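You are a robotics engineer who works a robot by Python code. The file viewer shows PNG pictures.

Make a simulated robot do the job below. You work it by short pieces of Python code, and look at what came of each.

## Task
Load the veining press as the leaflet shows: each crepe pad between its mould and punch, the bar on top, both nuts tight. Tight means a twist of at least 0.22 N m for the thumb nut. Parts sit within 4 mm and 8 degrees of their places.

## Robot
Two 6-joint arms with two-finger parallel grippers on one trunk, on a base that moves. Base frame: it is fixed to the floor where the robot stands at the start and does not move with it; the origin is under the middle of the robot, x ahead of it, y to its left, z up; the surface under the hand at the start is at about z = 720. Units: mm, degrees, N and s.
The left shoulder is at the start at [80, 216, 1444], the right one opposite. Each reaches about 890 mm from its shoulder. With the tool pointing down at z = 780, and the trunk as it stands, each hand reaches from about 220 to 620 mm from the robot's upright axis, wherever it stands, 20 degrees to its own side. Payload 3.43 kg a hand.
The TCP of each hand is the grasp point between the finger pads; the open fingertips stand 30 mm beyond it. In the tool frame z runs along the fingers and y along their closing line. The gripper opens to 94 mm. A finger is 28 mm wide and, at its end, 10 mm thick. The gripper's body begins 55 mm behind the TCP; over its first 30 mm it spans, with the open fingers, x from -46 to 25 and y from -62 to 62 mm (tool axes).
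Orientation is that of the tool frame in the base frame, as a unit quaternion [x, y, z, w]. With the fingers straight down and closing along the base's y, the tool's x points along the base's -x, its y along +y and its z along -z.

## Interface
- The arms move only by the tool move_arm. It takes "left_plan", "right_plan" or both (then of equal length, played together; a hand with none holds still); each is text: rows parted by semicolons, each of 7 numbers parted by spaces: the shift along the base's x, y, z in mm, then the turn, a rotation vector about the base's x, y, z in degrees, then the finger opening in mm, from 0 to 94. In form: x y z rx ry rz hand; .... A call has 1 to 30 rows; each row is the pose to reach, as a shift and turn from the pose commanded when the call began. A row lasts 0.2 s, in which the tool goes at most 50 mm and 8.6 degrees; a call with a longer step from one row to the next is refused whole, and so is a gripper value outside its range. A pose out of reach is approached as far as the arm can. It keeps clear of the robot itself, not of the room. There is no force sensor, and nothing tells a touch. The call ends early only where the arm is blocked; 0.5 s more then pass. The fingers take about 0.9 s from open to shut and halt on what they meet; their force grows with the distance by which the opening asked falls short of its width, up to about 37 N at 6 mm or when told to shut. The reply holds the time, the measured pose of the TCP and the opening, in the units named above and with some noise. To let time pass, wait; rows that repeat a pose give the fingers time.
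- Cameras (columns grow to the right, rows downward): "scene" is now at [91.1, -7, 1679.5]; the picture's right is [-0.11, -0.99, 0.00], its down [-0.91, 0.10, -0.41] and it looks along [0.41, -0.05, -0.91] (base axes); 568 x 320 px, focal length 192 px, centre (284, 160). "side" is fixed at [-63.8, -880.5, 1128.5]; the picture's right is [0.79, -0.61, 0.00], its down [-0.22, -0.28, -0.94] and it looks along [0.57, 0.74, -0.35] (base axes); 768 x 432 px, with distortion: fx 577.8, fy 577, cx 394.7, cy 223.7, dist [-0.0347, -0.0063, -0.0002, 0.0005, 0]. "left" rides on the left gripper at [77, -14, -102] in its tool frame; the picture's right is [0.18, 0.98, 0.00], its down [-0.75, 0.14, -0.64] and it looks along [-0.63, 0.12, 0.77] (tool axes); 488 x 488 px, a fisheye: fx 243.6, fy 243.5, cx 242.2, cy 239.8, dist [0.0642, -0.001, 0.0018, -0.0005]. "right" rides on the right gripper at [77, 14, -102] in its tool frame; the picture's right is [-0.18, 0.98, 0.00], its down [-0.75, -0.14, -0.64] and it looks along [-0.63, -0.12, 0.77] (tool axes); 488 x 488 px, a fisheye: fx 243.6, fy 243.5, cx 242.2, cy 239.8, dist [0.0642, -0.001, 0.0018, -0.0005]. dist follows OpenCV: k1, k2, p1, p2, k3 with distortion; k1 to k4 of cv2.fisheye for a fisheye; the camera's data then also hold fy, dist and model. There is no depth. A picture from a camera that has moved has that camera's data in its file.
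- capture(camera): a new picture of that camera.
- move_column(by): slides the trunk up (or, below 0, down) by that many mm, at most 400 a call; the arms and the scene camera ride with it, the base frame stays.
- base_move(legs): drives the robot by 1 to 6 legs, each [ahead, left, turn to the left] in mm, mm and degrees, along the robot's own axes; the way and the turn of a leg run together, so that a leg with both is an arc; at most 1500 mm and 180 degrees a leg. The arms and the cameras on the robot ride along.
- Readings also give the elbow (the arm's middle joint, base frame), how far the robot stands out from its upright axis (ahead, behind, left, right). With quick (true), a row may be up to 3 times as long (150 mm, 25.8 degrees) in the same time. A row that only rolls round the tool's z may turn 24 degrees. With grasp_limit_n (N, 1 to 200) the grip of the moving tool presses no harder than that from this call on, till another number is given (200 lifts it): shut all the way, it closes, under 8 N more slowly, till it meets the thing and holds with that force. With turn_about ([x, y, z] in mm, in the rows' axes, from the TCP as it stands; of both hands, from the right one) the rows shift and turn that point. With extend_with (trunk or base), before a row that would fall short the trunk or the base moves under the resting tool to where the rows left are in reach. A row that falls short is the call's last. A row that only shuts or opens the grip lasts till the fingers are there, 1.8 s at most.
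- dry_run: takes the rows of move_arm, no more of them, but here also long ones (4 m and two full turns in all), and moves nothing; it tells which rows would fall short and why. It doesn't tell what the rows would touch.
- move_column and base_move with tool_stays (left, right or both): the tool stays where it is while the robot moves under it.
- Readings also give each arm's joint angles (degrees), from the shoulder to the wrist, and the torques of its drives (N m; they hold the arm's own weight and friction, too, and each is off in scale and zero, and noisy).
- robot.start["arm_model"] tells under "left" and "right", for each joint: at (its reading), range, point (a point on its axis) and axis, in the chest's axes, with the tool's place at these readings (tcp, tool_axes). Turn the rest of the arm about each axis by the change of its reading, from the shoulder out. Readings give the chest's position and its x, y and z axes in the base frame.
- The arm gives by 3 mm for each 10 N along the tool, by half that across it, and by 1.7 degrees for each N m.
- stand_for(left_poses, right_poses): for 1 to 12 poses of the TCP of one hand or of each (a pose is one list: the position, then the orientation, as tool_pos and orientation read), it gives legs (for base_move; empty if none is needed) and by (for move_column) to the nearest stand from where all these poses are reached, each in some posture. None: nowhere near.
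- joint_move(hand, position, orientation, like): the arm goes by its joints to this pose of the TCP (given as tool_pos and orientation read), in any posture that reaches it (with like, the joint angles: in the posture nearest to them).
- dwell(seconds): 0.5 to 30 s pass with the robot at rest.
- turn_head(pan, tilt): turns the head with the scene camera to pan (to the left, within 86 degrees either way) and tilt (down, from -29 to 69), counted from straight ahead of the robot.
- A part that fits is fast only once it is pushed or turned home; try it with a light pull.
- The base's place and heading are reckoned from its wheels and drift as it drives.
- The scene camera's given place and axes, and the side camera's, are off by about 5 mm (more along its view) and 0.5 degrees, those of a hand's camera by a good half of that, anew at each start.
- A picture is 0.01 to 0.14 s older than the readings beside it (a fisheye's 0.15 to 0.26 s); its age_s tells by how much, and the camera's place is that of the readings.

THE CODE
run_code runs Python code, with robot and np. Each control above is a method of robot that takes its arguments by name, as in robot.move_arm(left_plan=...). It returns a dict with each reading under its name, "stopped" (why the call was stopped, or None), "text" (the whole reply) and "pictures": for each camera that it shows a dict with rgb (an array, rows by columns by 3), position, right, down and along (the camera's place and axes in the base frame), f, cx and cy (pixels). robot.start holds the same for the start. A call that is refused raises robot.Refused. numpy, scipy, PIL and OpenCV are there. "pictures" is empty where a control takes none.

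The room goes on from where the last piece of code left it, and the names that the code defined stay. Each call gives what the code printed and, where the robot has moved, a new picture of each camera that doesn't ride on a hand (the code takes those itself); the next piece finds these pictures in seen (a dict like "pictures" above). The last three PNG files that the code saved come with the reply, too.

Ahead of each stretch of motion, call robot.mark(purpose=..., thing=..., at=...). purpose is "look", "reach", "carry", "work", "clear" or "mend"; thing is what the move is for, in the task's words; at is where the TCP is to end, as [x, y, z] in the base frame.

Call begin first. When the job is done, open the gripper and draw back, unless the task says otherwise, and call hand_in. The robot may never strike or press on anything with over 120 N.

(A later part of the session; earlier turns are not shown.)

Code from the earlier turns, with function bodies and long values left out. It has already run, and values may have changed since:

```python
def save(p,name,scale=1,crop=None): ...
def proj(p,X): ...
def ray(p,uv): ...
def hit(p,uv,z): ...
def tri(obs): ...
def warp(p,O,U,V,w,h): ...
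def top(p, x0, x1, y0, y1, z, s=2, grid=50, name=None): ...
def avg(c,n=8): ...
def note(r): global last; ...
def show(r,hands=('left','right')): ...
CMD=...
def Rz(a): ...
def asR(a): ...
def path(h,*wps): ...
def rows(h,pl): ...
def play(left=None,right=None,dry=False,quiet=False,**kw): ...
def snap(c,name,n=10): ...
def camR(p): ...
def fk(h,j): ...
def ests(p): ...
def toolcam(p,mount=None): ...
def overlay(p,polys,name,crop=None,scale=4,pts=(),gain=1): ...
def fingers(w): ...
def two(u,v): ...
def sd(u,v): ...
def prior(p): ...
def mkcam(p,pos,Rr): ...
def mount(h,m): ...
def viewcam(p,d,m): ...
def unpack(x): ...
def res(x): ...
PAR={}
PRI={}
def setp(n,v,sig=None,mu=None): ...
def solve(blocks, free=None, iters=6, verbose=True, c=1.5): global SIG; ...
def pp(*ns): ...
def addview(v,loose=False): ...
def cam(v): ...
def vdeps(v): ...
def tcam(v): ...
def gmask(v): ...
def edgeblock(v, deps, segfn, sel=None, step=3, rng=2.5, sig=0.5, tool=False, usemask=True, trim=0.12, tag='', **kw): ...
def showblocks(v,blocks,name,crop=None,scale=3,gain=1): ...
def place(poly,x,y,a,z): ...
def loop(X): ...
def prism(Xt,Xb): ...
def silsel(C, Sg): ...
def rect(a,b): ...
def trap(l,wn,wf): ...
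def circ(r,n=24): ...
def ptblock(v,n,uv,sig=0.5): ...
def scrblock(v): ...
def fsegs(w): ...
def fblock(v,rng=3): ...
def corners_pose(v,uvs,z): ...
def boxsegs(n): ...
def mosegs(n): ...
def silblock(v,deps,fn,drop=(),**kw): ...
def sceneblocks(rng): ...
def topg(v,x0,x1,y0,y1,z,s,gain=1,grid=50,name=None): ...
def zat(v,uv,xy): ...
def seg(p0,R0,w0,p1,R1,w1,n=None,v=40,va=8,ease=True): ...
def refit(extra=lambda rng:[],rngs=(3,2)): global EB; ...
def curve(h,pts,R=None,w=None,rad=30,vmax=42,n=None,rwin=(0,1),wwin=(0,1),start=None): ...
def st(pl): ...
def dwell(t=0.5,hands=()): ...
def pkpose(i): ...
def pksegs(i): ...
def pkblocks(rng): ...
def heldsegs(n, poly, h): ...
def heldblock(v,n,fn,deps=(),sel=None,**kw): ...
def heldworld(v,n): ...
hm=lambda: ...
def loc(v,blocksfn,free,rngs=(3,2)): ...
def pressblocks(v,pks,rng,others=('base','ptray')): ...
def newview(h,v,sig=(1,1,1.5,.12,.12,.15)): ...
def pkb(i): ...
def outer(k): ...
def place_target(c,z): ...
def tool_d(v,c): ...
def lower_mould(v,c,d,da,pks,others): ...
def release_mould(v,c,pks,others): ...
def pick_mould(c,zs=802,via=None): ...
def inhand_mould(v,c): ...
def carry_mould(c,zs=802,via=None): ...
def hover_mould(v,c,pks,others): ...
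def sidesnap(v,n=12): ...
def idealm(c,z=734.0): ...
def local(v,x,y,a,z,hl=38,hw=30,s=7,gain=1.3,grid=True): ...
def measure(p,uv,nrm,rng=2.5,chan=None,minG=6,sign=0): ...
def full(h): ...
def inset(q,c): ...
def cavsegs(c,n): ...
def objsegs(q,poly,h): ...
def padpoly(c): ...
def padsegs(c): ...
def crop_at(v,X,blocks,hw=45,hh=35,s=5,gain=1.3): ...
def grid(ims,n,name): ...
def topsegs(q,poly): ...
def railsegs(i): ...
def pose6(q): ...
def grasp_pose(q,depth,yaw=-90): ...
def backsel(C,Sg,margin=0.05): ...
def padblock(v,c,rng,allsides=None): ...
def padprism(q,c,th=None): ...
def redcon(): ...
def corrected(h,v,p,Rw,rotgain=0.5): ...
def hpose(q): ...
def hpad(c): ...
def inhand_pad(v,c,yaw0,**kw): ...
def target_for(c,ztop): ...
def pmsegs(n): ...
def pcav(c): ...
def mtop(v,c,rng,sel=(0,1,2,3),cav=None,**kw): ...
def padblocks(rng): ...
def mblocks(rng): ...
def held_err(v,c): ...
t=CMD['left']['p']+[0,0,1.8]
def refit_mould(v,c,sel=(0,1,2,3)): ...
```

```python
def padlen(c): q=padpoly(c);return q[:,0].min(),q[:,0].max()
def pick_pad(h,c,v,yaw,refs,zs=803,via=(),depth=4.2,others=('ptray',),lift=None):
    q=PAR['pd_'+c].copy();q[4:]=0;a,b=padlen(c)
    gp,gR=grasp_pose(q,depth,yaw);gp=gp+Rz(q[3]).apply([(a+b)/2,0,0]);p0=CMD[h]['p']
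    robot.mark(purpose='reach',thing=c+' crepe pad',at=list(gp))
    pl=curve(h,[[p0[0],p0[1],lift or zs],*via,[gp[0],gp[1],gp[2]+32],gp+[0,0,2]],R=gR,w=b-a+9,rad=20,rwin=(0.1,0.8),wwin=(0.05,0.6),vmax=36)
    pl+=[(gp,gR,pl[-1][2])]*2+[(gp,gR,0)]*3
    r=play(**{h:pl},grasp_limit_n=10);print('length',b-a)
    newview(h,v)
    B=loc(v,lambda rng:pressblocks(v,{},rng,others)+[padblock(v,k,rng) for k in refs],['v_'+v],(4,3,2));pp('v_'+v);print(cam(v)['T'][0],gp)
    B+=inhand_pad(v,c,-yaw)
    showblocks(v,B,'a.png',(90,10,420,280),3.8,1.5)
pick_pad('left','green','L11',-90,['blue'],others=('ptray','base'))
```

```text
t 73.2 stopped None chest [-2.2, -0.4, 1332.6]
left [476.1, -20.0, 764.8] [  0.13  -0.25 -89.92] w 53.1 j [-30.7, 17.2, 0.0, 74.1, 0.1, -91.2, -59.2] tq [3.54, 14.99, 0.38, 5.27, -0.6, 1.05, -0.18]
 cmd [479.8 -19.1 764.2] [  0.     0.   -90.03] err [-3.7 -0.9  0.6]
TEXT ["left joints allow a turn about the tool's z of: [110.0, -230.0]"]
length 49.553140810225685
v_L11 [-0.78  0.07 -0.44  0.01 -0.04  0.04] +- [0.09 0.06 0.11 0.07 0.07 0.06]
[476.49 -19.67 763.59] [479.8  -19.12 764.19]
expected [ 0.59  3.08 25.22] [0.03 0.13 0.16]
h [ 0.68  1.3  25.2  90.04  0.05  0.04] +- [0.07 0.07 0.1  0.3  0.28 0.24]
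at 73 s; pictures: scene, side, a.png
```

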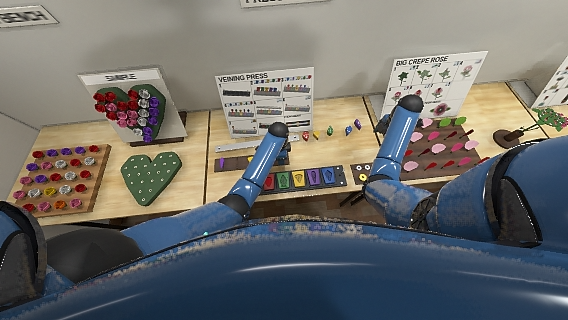

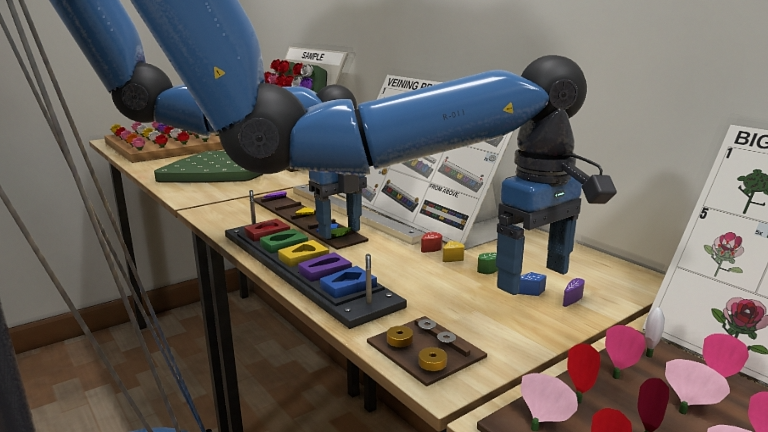

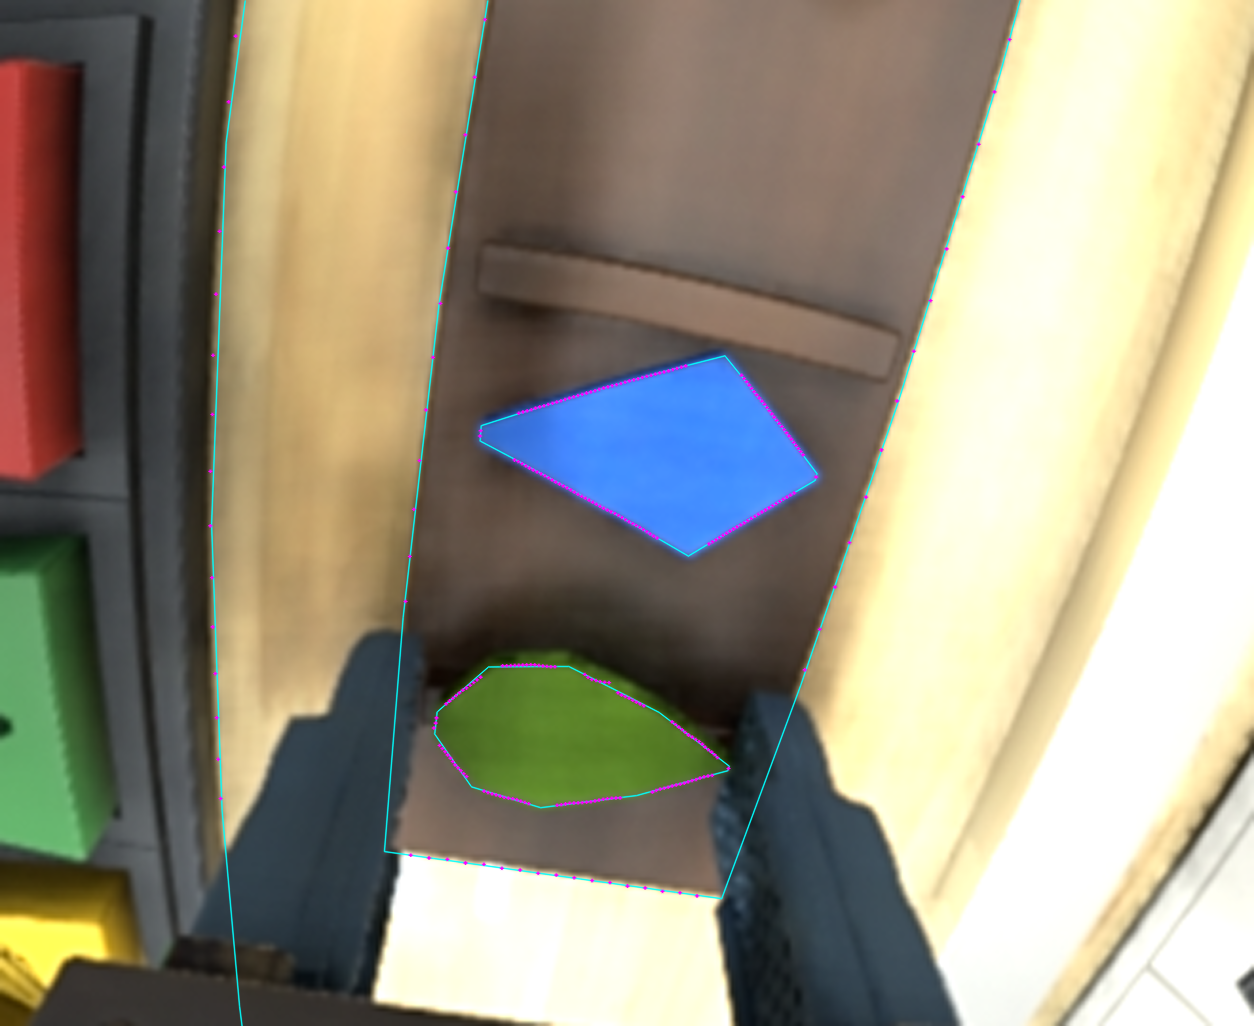

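```python
def reworld(v,c):
    pos,Rt=cam(v)['T'];q=PAR['h'];w=pos+Rt.apply(q[:3]);PAR['pd_'+c][:2]=w[:2];PAR['pd_'+c][3]=(Rt*hpose(q)).as_rotvec(degrees=True)[2]
reworld('L11','green');pp('pd_green')
t=CMD['left']['p']+[-1.2,0,1.4]
robot.mark(purpose='mend',thing='green crepe pad',at=list(t))
r=play(left=path('left',dict(w=59,n=1),dict(p=t,n=2),dict(n=1),dict(w=0,n=1),dict(n=2)),grasp_limit_n=10)
def after_grip(h,c,v,yaw,refs,others):
    newview(h,v)
    B=loc(v,lambda rng:pressblocks(v,{},rng,others)+[padblock(v,k,rng) for k in refs],['v_'+v],(4,3,2));pp('v_'+v);print(cam(v)['T'][0])
    B+=inhand_pad(v,c,-yaw)
    showblocks(v,B,'a.png',(90,10,420,280),3.8,1.5)
after_grip('left','green','L12',-90,['blue'],('ptray','base'))
```

```text
pd_green [477.89 -19.03 738.39   0.17   0.04  -0.18] +- None
t 76.3 stopped None chest [0.2, -0.5, 1332.6]
left [477.5, -18.9, 764.4] [  0.    -0.25 -89.92] w 49.2 j [-30.5, 17.2, 0.0, 74.3, 0.0, -91.4, -59.4] tq [1.08, 14.5, 0.36, 6.09, 0.23, -0.01, -0.15]
 cmd [478.6 -19.1 765.6] [  0.     0.   -90.03] err [-1.1  0.2 -1.2]
TEXT ["left joints allow a turn about the tool's z of: [110.0, -230.0]"]
v_L12 [ 0.45  0.52 -0.6   0.04 -0.01  0.03] +- [0.09 0.06 0.11 0.07 0.07 0.06]
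[478.48 -18.5  764.22]
expected [-0.5  -0.66 25.83] [-0.04  0.1   0.  ]
h [-0.5  -0.2  25.82 89.92  0.16 -0.03] +- [0.07 0.07 0.1  0.3  0.28 0.24]
at 76 s; pictures: scene, side, a.png
```

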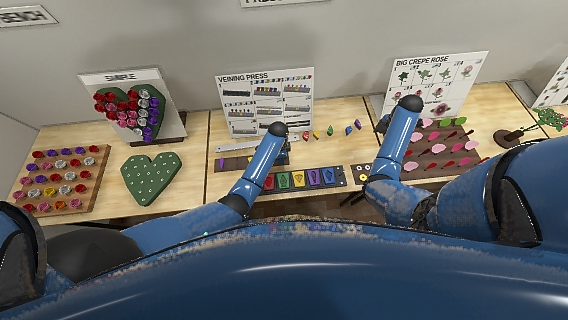

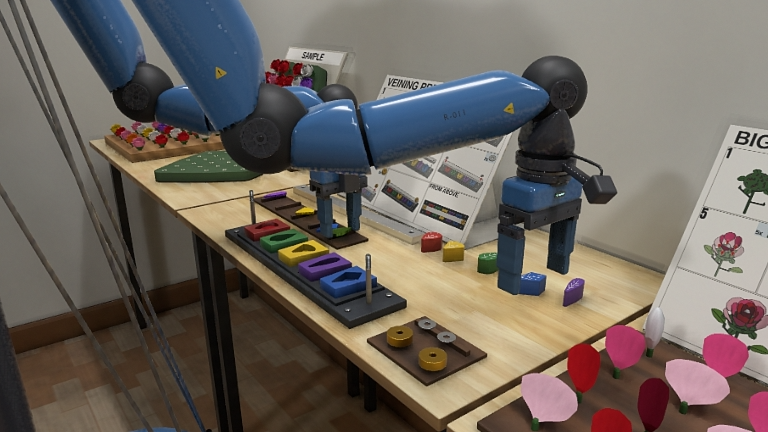

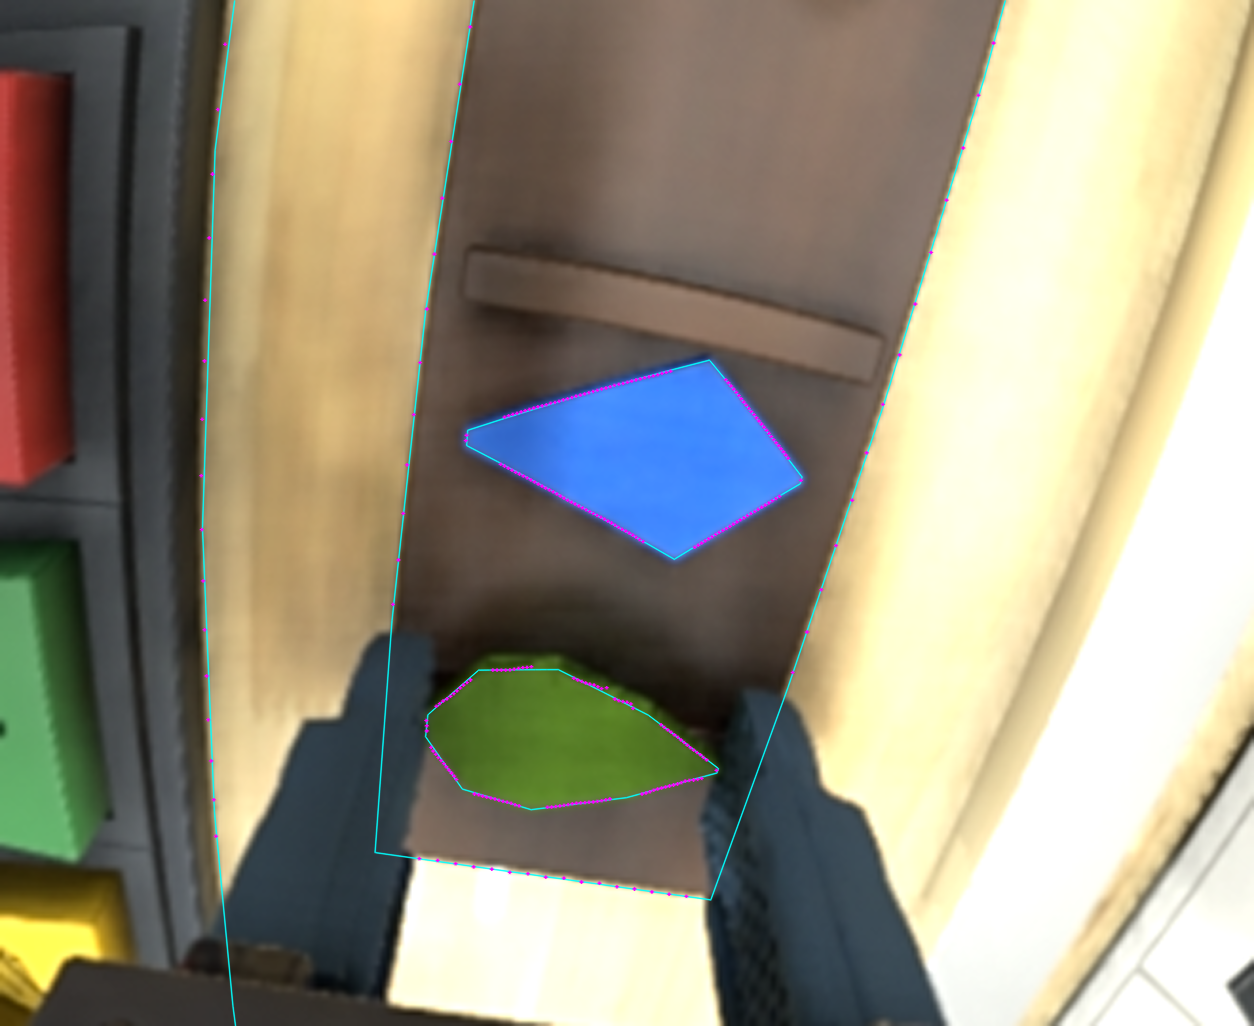

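```python
MT=PAR['mt'][0]
def carry_pad(h,c,ztcp=786.0,zs=803,via=(),lift=None):
    t,Rw=target_for(c,0);t[2]=ztcp;p0=CMD[h]['p']
    robot.mark(purpose='carry',thing=c+' crepe pad',at=list(t))
    pl=curve(h,[[p0[0],p0[1],lift or zs],*via,[t[0],t[1],zs],t+[0,0,2]],R=Rw,rad=20,rwin=(0.1,0.8),vmax=32)+[(t,Rw,CMD[h]['w'])]
    play(**{h:pl},quiet=True);dwell(0.5,[h]);print('cmd',t)
def check_pad(h,c,v,others=('ptray','base'),nb=()):
    newview(h,v,(.8,.8,1,.08,.08,.1))
    B=loc(v,lambda rng:pressblocks(v,{},rng,others)+[b for k in nb for b in mtop(v,k,rng,sel=())],['v_'+v],(3,2,2));pp('v_'+v)
    print('tcp',cam(v)['T'][0],'by map',held_err(v,c));m0=PAR['pm_'+c].copy()
    B+=refit_mould(v,c);e=held_err(v,c);print('by mould edges',e)
    n=len(padpoly(c));h0=PAR['h'].copy();PRI['h']=(h0.copy(),np.array([1,1,.01,2,.1,.3]))
    B+=loc(v,lambda rng:[heldblock(v,'h',lambda:hpad(c),sel=range(n),rng=rng,step=1.5,minG=3,trim=.15,usemask=False)],['h'],(2,1.5));print('h now',PAR['h'],'was',h0);PAR['h'][:]=h0
    x0=180 if h=='left' else 175
    grid([showblocks(v,B,None,(x0-10,130,x0+140,260),4.4,1.7),overlay(cam(v),[],None,(x0-10,130,x0+140,260),4.4,gain=1.7)],2,'a.png')
    return e
carry_pad('left','green')
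e=check_pad('left','green','L13',nb=['yellow'])
```

```text
TEXT ["left joints allow a turn about the tool's z of: [120.0, -220.0]"]
t 79.1 stopped None chest [0.1, -0.5, 1332.6]
left [358.8, -20.7, 785.7] [  0.    -0.25 -89.92] w 49.2 j [-40.1, 1.4, 0.0, 98.7, 0.0, -99.9, -49.8] tq [1.15, 9.98, 0.39, 6.07, 0.22, -0.03, -0.16]
cmd [360.02 -19.71 786.  ]
v_L13 [ 0.22  1.14 -0.7   0.02 -0.    0.05] +- [0.1  0.24 0.17 0.07 0.06 0.05]
tcp [359.81 -19.05 785.14] by map (array([ 0.12, -0.61, -6.23]), np.float64(-0.0033640802040973555), array([-0.14, -0.02]))
pm_green [360.12 -19.95   0.17 733.8 ] +- [0.21 0.05 0.16 0.  ]
by mould edges (array([ 0.42, -0.35, -6.23]), np.float64(0.09788299001221103), array([-0.14, -0.02]))
h now [-0.57 -0.1  25.82 89.82  0.17 -0.44] was [-0.5  -0.2  25.82 89.92  0.16 -0.03]
at 79 s; pictures: scene, side, a.png
```

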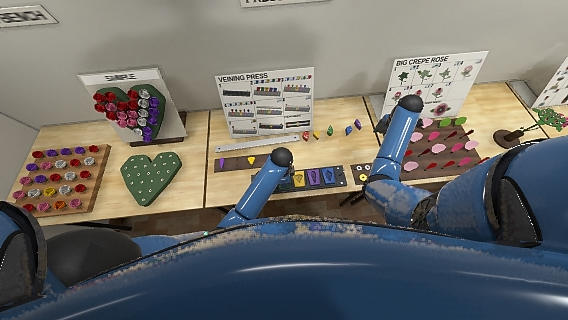

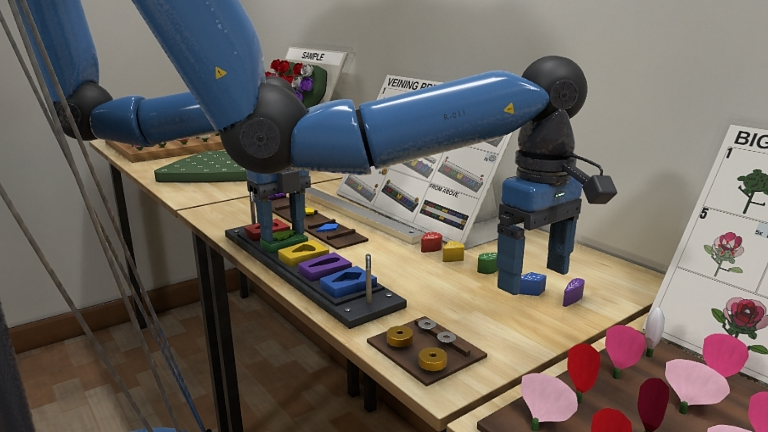

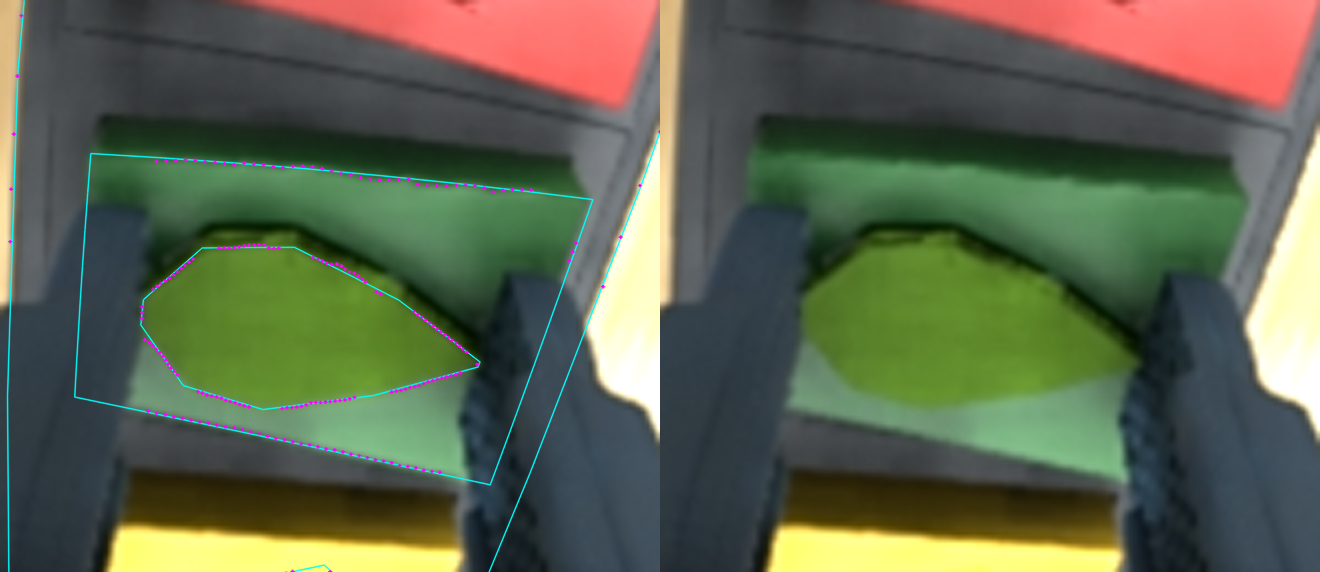

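```python
def drop_pad(h,c,v,w):
    robot.mark(purpose='clear',thing=c+' crepe pad',at=list(CMD[h]['p']))
    r=play(**{h:path(h,dict(w=w,n=1),dict(n=1))},quiet=True)
    p=newview(h,v);sidesnap('D'+v)
    m=PAR['pm_'+c];u=np.round(proj(cam('D'+v),[m[0],m[1],753])).astype(int)
    grid([overlay(cam(v),[],None,(170,130,320,260),4.4,gain=1.7),overlay(cam('D'+v),[],None,(u[0]-30,u[1]-26,u[0]+30,u[1]+26),11,gain=1.6)],2,'b.png')
drop_pad('left','green','L14',57)
```

```text
TEXT ["left joints allow a turn about the tool's z of: [120.0, -220.0]"]
at 80 s; pictures: scene, side, b.png
```

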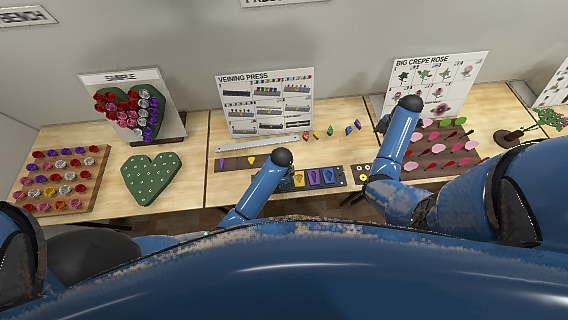

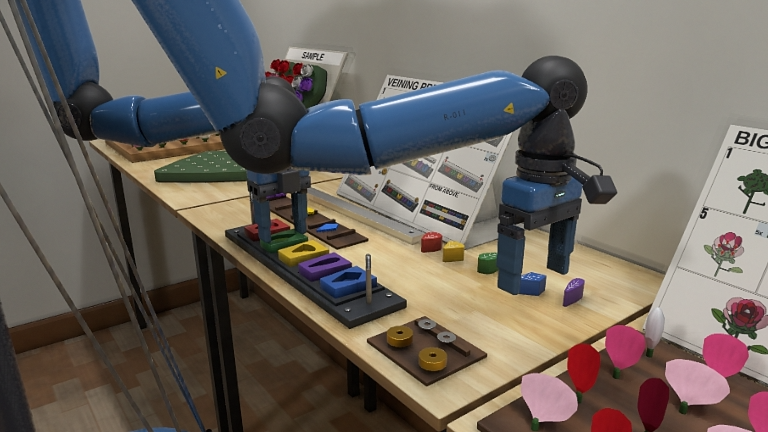

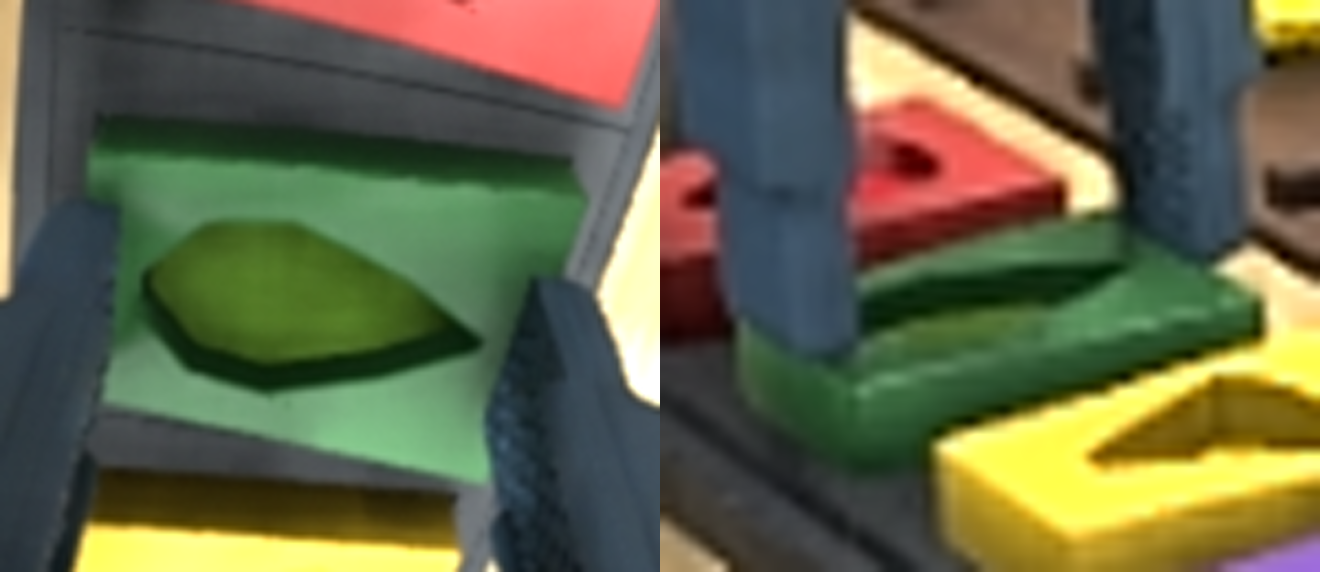

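```python
pick_pad('left','yellow','L15',-90,[],depth=2.9,others=('ptray','base','bar'))
```

```text
t 83.7 stopped None chest [0.1, -0.5, 1332.6]
left [480.3, 120.0, 766.1] [ -0.25   0.   -90.  ] w 37.3 j [-13.2, 8.8, 0.0, 85.9, 0.2, -94.9, -76.7] tq [1.23, 12.1, 0.47, 6.21, 0.27, -0.02, -0.14]
 cmd [479.8 121.  765.4] [  0.     0.   -89.88] err [ 0.5 -1.   0.7]
TEXT ["left joints allow a turn about the tool's z of: [90.0, -240.0]"]
length 38.08502531300676
v_L15 [ 0.87  1.4  -0.43  0.08 -0.02  0.1 ] +- [0.11 0.19 0.11 0.09 0.07 0.05]
[480.84 122.02 764.94] [479.8  121.03 765.36]
expected [-0.94 -1.03 26.69] [-0.27  0.29 -0.  ]
h [-0.98 -0.08 26.67 89.76 -0.03 -0.03] +- [0.08 0.06 0.1  0.37 0.27 0.24]
at 84 s; pictures: scene, side, a.png
```

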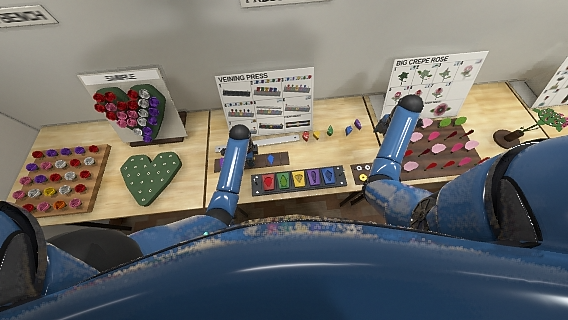

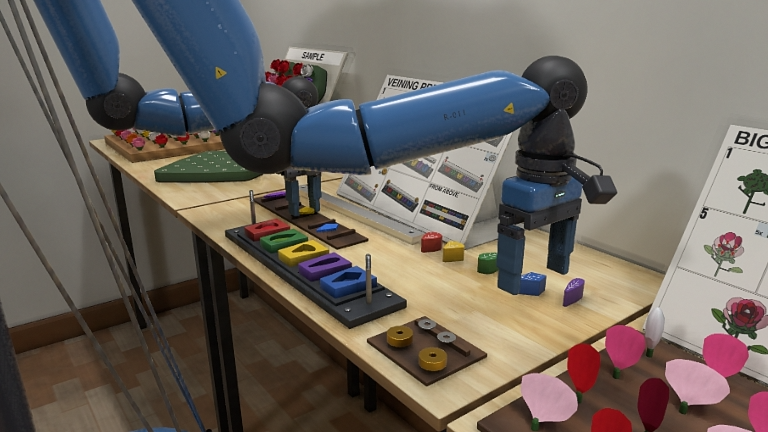

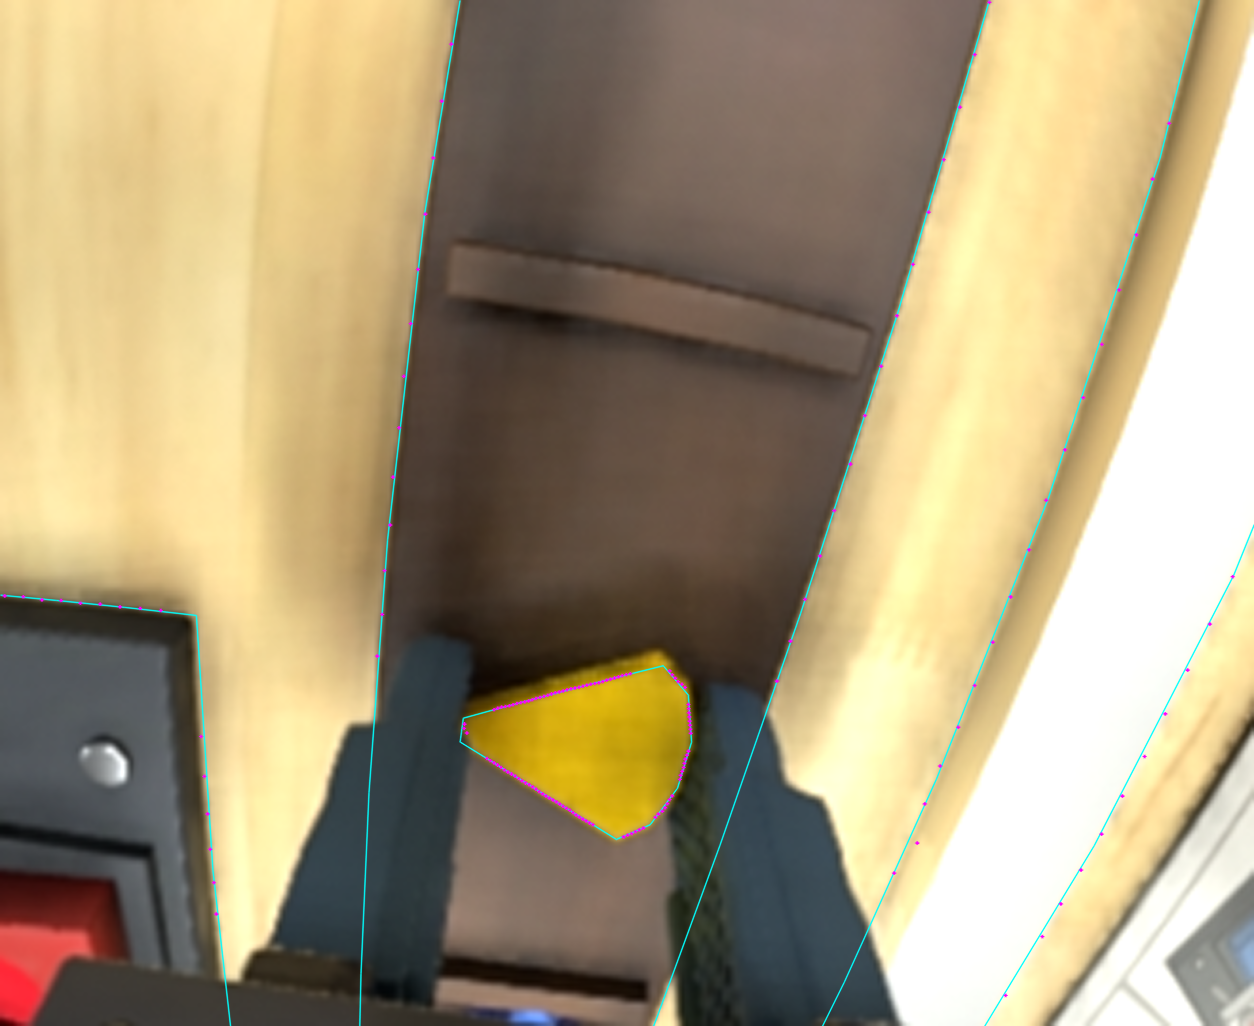

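```python
B=loc('L14',lambda rng:pressblocks('L14',{},rng,('ptray','base')),['v_L14'],(3,2,2))
for c in('green','red'):
    PRI['pm_'+c]=(PAR['pm_'+c].copy(),np.array([1,1,.5,1e-4]));loc('L14',lambda rng:mtop('L14',c,rng),['pm_'+c],(2.5,1.5));pp('pm_'+c)
def check_pad(h,c,v,others=('ptray','base'),nb=(),nb2=()):
    newview(h,v,(.8,.8,1,.08,.08,.1))
    B=loc(v,lambda rng:pressblocks(v,{},rng,others)+[b for k in nb for b in mtop(v,k,rng)]+[b for k in nb2 for b in mtop(v,k,rng,sel=())],['v_'+v],(3,2,2));pp('v_'+v)
    print('tcp',cam(v)['T'][0],'by map',held_err(v,c));m0=PAR['pm_'+c].copy()
    B+=refit_mould(v,c);e=held_err(v,c);print('by mould edges',e)
    n=len(padpoly(c));h0=PAR['h'].copy();PRI['h']=(h0.copy(),np.array([1,1,.01,2,.1,.3]))
    B+=loc(v,lambda rng:[heldblock(v,'h',lambda:hpad(c),sel=range(n),rng=rng,step=1.5,minG=3,trim=.15,usemask=False)],['h'],(2,1.5));print('h now',PAR['h'],'was',h0);PAR['h'][:]=h0
    showblocks(v,B,'b.png',(130,10,390,280),3.6,1.4)
    overlay(cam(v),[],'a.png',(170,140,320,255),7,gain=1.6)
    return e
carry_pad('left','yellow',ztcp=786.3)
e=check_pad('left','yellow','L16',nb=['green'],nb2=['purple'])
```

```text
pm_green [359.96 -20.3   -0.   733.8 ] +- [0.07 0.03 0.14 0.  ]
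pm_red [360.04  47.03  -0.   733.8 ] +- [0.03 0.03 0.12 0.  ]
TEXT ["left joints allow a turn about the tool's z of: [130.0, -210.0]"]
t 87.1 stopped None chest [0.1, -0.6, 1332.6]
left [358.7, -89.0, 785.2] [ -0.13  -0.13 -89.92] w 37.3 j [-47.4, 9.0, 0.0, 89.5, 0.1, -98.4, -42.5] tq [1.28, 11.53, 0.26, 6.35, 0.24, -0.03, -0.17]
cmd [359.87 -88.56 786.3 ]
v_L16 [0.12 0.72 0.65 0.18 0.18 0.08] +- [0.06 0.05 0.1  0.06 0.05 0.04]
tcp [359.53 -88.16 786.55] by map (array([ 0.43, -0.39, -6.8 ]), np.float64(-0.10111902624533475), array([-0.04,  0.16]))
pm_yellow [359.81 -89.87   0.22 733.8 ] +- [0.09 0.05 0.19 0.  ]
by mould edges (array([ 0.44, -0.72, -6.8 ]), np.float64(0.3196634525619686), array([-0.04,  0.16]))
h now [-1.03 -0.06 26.67 89.72 -0.04 -0.4 ] was [-0.98 -0.08 26.67 89.76 -0.03 -0.03]
at 87 s; pictures: scene, side, b.png, a.png
```

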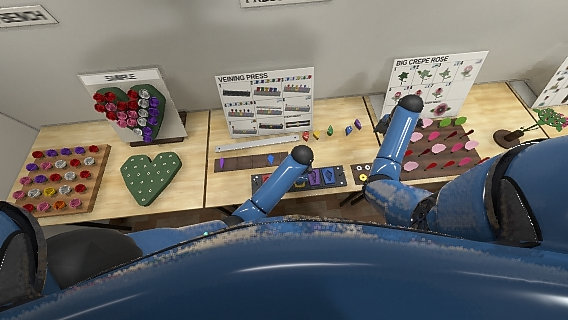

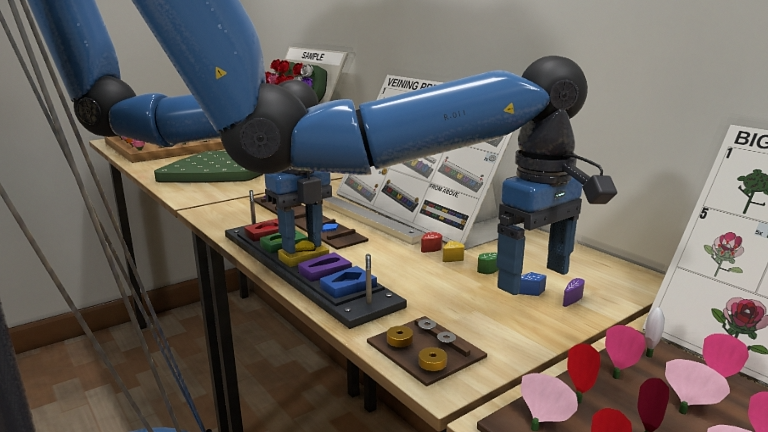

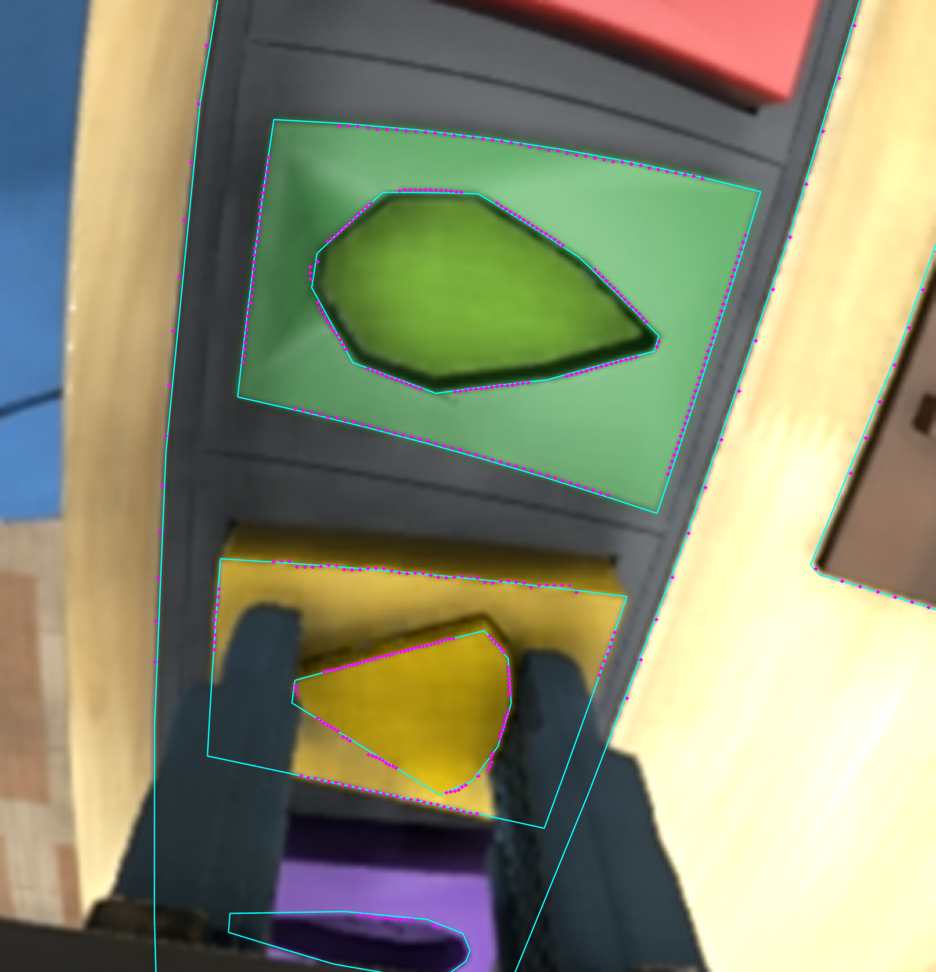

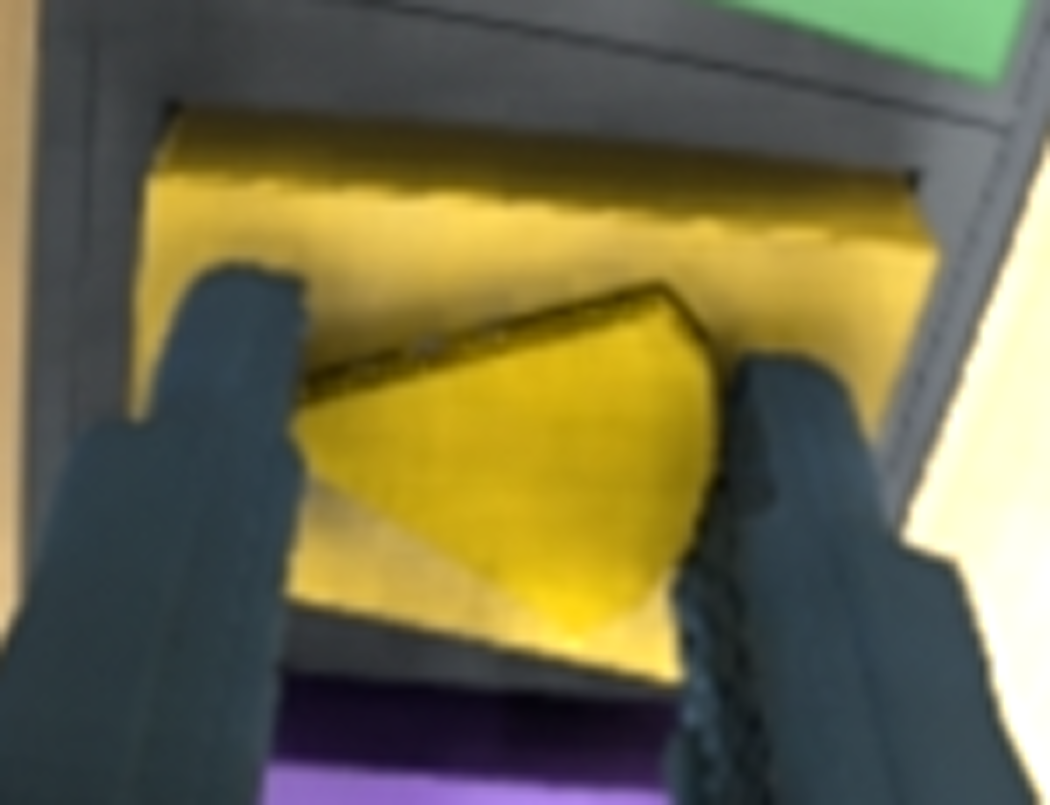

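```python
def nudge(h,d,da=0,n=2):
    return play(**{h:path(h,dict(p=CMD[h]['p']+d,R=Rz(da)*CMD[h]['R'],n=n),dict(n=2))},quiet=True)
r=nudge('left',[0.3,-0.45,-1.6]);show(r,['left'])
e=check_pad('left','yellow','L17',nb=['green'],nb2=['purple'])
if np.linalg.norm(e[0][:2])<0.8: drop_pad('left','yellow','L18',46)
```

```text
TEXT ["left joints allow a turn about the tool's z of: [130.0, -210.0]"]
t 88.0 stopped None chest [0.2, -0.6, 1332.6]
left [359.8, -90.3, 784.8] [  0.     0.   -89.92] w 37.3 j [-47.5, 9.2, 0.0, 88.9, 0.1, -98.1, -42.4] tq [1.27, 12.19, 0.33, 6.28, 0.27, -0.01, -0.17]
v_L17 [0.65 1.01 0.45 0.03 0.21 0.08] +- [0.06 0.05 0.12 0.07 0.05 0.04]
tcp [360.57 -88.76 785.04] by map (array([-0.57, -0.11, -5.28]), np.float64(0.29027601679310205), array([-0.08,  0.22]))
pm_yellow [359.95 -90.     0.25 733.8 ] +- [0.09 0.05 0.19 0.  ]
by mould edges (array([-0.43, -0.24, -5.28]), np.float64(0.3160686501205674), array([-0.08,  0.22]))
h now [-1.04 -0.11 26.67 89.7  -0.04 -0.51] was [-0.98 -0.08 26.67 89.76 -0.03 -0.03]
TEXT ["left joints allow a turn about the tool's z of: [130.0, -210.0]"]
at 89 s; pictures: scene, side, a.png, b.png
```

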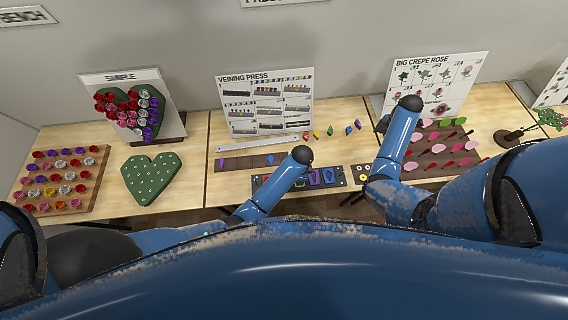

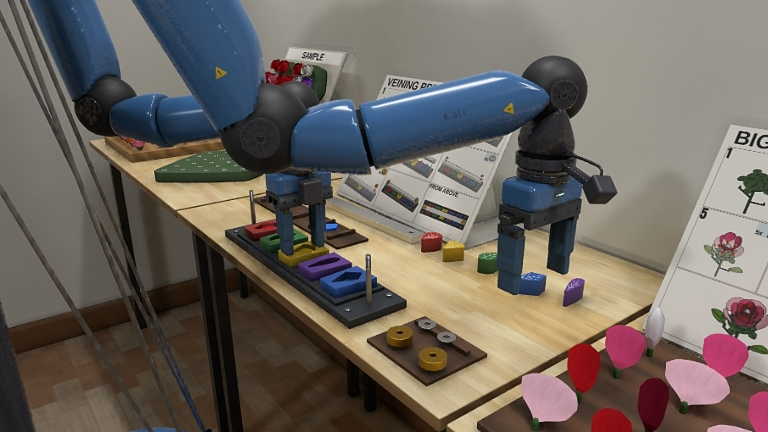

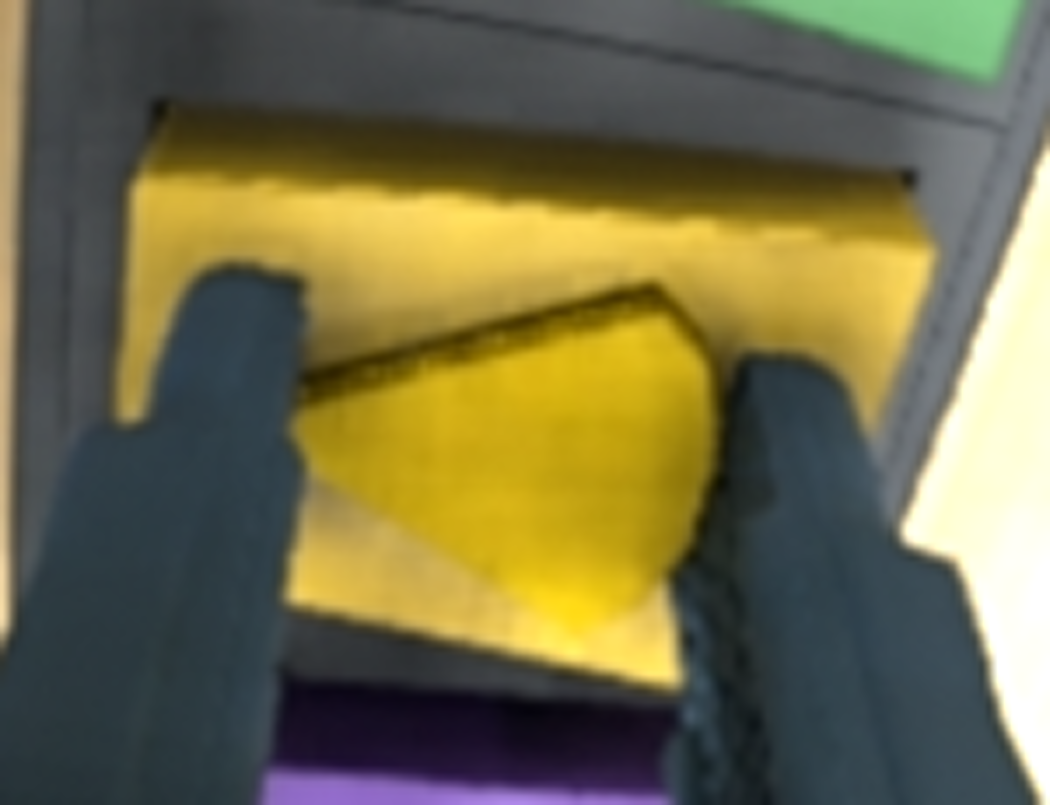

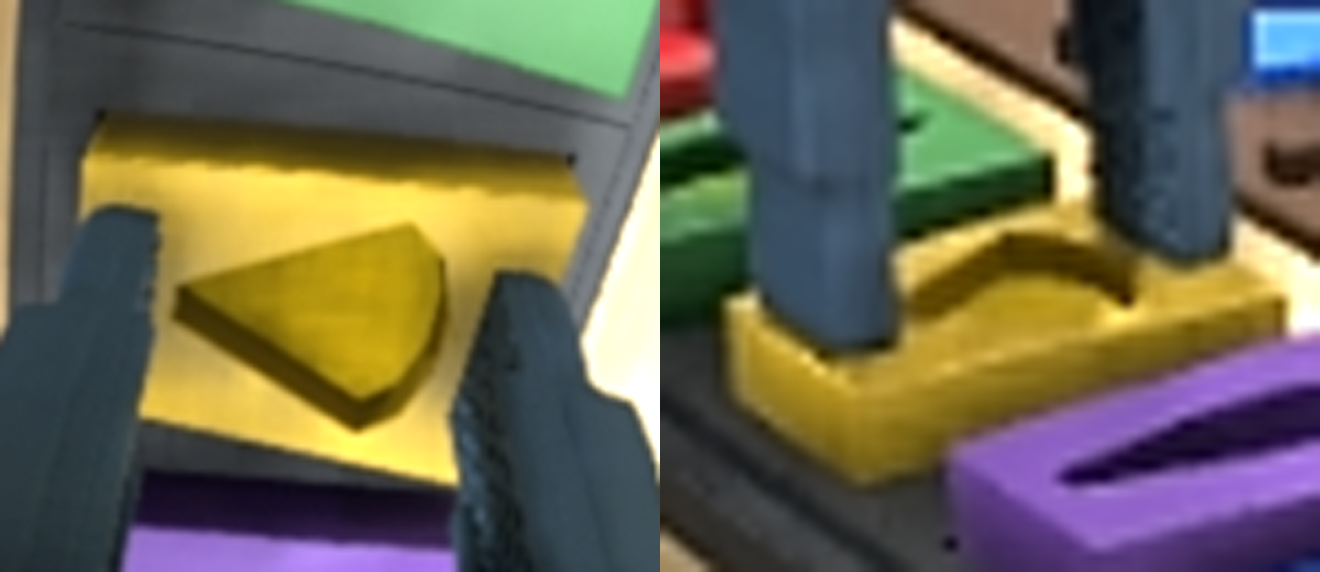

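```python
PRI['pm_yellow']=(PAR['pm_yellow'].copy(),np.array([1,1,.5,1e-4]))
pick_pad('left','purple','L19',-90,[],depth=2.9,others=('ptray','bar'),via=[[445,75,804]])
```

```text
t 94.0 stopped None chest [0.1, -0.5, 1332.6]
left [483.7, 262.9, 763.0] [ -0.13   0.38 -92.11] w 53.4 j [6.7, 8.2, 0.0, 86.5, -0.1, -95.0, -98.8] tq [1.12, 11.34, 0.4, 6.39, 0.24, 0.07, -0.15]
 cmd [485.2 262.4 765.3] [  0.     0.   -91.91] err [-1.5  0.5 -2.3]
TEXT ["left joints allow a turn about the tool's z of: [70.0, -270.0]"]
length 53.86911554451849
v_L19 [ 0.75  2.03 -0.4   0.04  0.01 -0.02] +- [0.18 0.14 0.37 0.12 0.11 0.1 ]
[485.19 264.7  763.77] [485.17 262.36 765.29]
expected [-2.4   0.28 25.57] [-0.39 -0.49 -0.23]
h [-2.57 -0.   25.63 89.98  0.12 -0.22] +- [0.07 0.1  0.1  0.26 0.29 0.26]
at 94 s; pictures: scene, side, a.png
```

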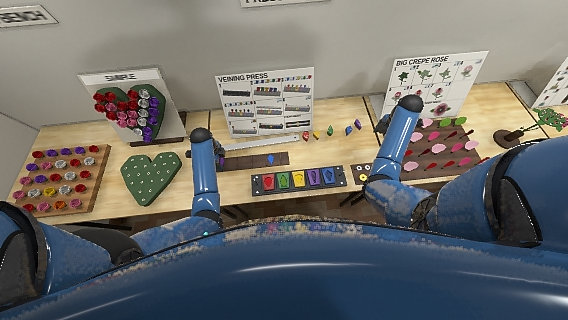

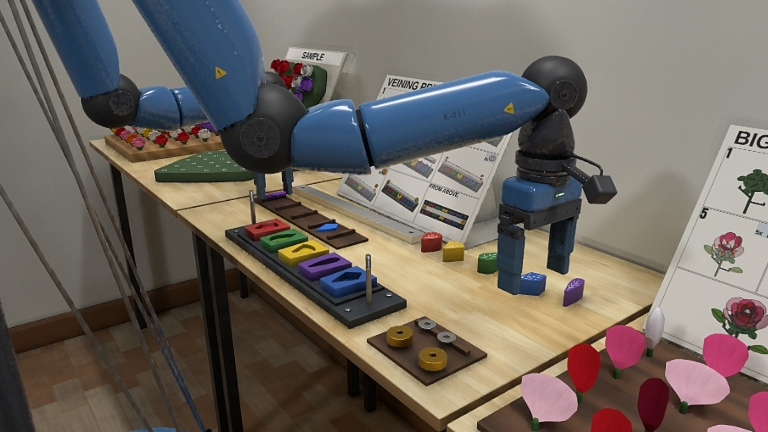

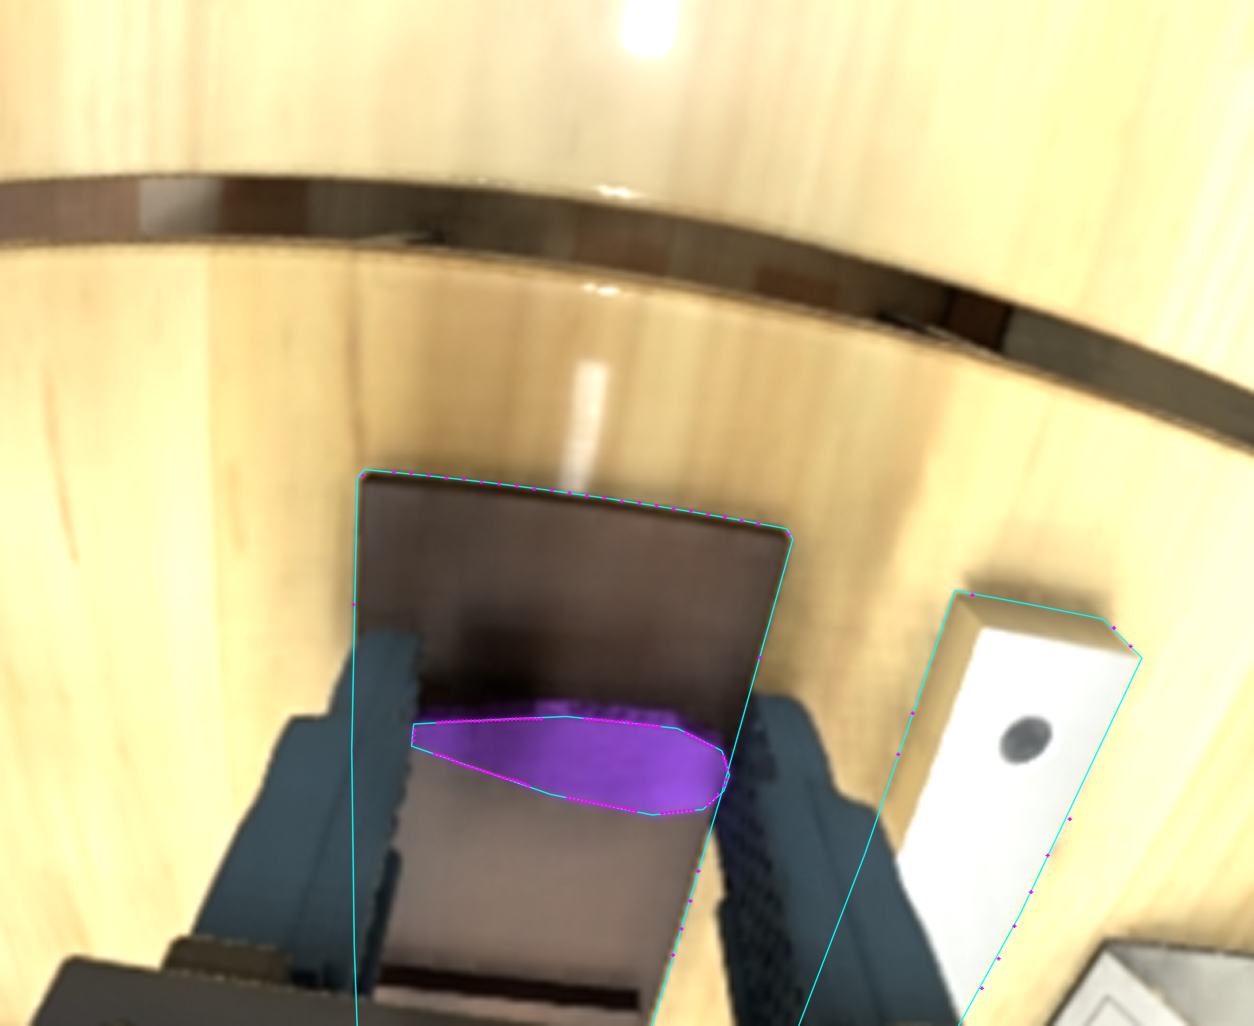

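```python
t,Rw=target_for('purple',0);t[2]=786;p0=CMD['left']['p']
txt=play(left=curve('left',[[p0[0],p0[1],803],[442,75,804],[t[0],t[1],803],t],R=Rw),dry=True)
if 'every row' in txt:
    carry_pad('left','purple',ztcp=786.0,via=[[442,75,804]])
    e=check_pad('left','purple','L20',nb=['yellow'],nb2=['blue'])
```

```text
every row is in reach
TEXT ["left joints allow a turn about the tool's z of: [130.0, -210.0]"]
t 98.7 stopped None chest [0.1, -0.6, 1332.6]
left [360.5, -157.0, 786.5] [  0.13   0.13 -90.49] w 53.4 j [-53.0, 17.8, 0.0, 77.4, 0.0, -95.1, -37.6] tq [1.3, 14.62, 0.33, 6.31, 0.24, -0.04, -0.14]
cmd [ 360.17 -155.16  786.  ]
v_L20 [ 0.9  -0.27  0.35  0.21  0.14  0.11] +- [0.07 0.05 0.1  0.06 0.07 0.04]
tcp [ 361.24 -156.48  786.51] by map (array([-1.04,  1.23, -7.79]), np.float64(-0.01614673688265761), array([-0.02,  0.19]))
pm_purple [ 360.67 -158.1    -0.23  733.8 ] +- [0.25 0.05 0.16 0.  ]
by mould edges (array([-0.52,  0.86, -7.79]), np.float64(0.2087739094448175), array([-0.02,  0.19]))
h now [-2.48  0.   25.63 89.64  0.13 -0.08] was [-2.57 -0.   25.63 89.98  0.12 -0.22]
at 99 s; pictures: scene, side, b.png, a.png
```

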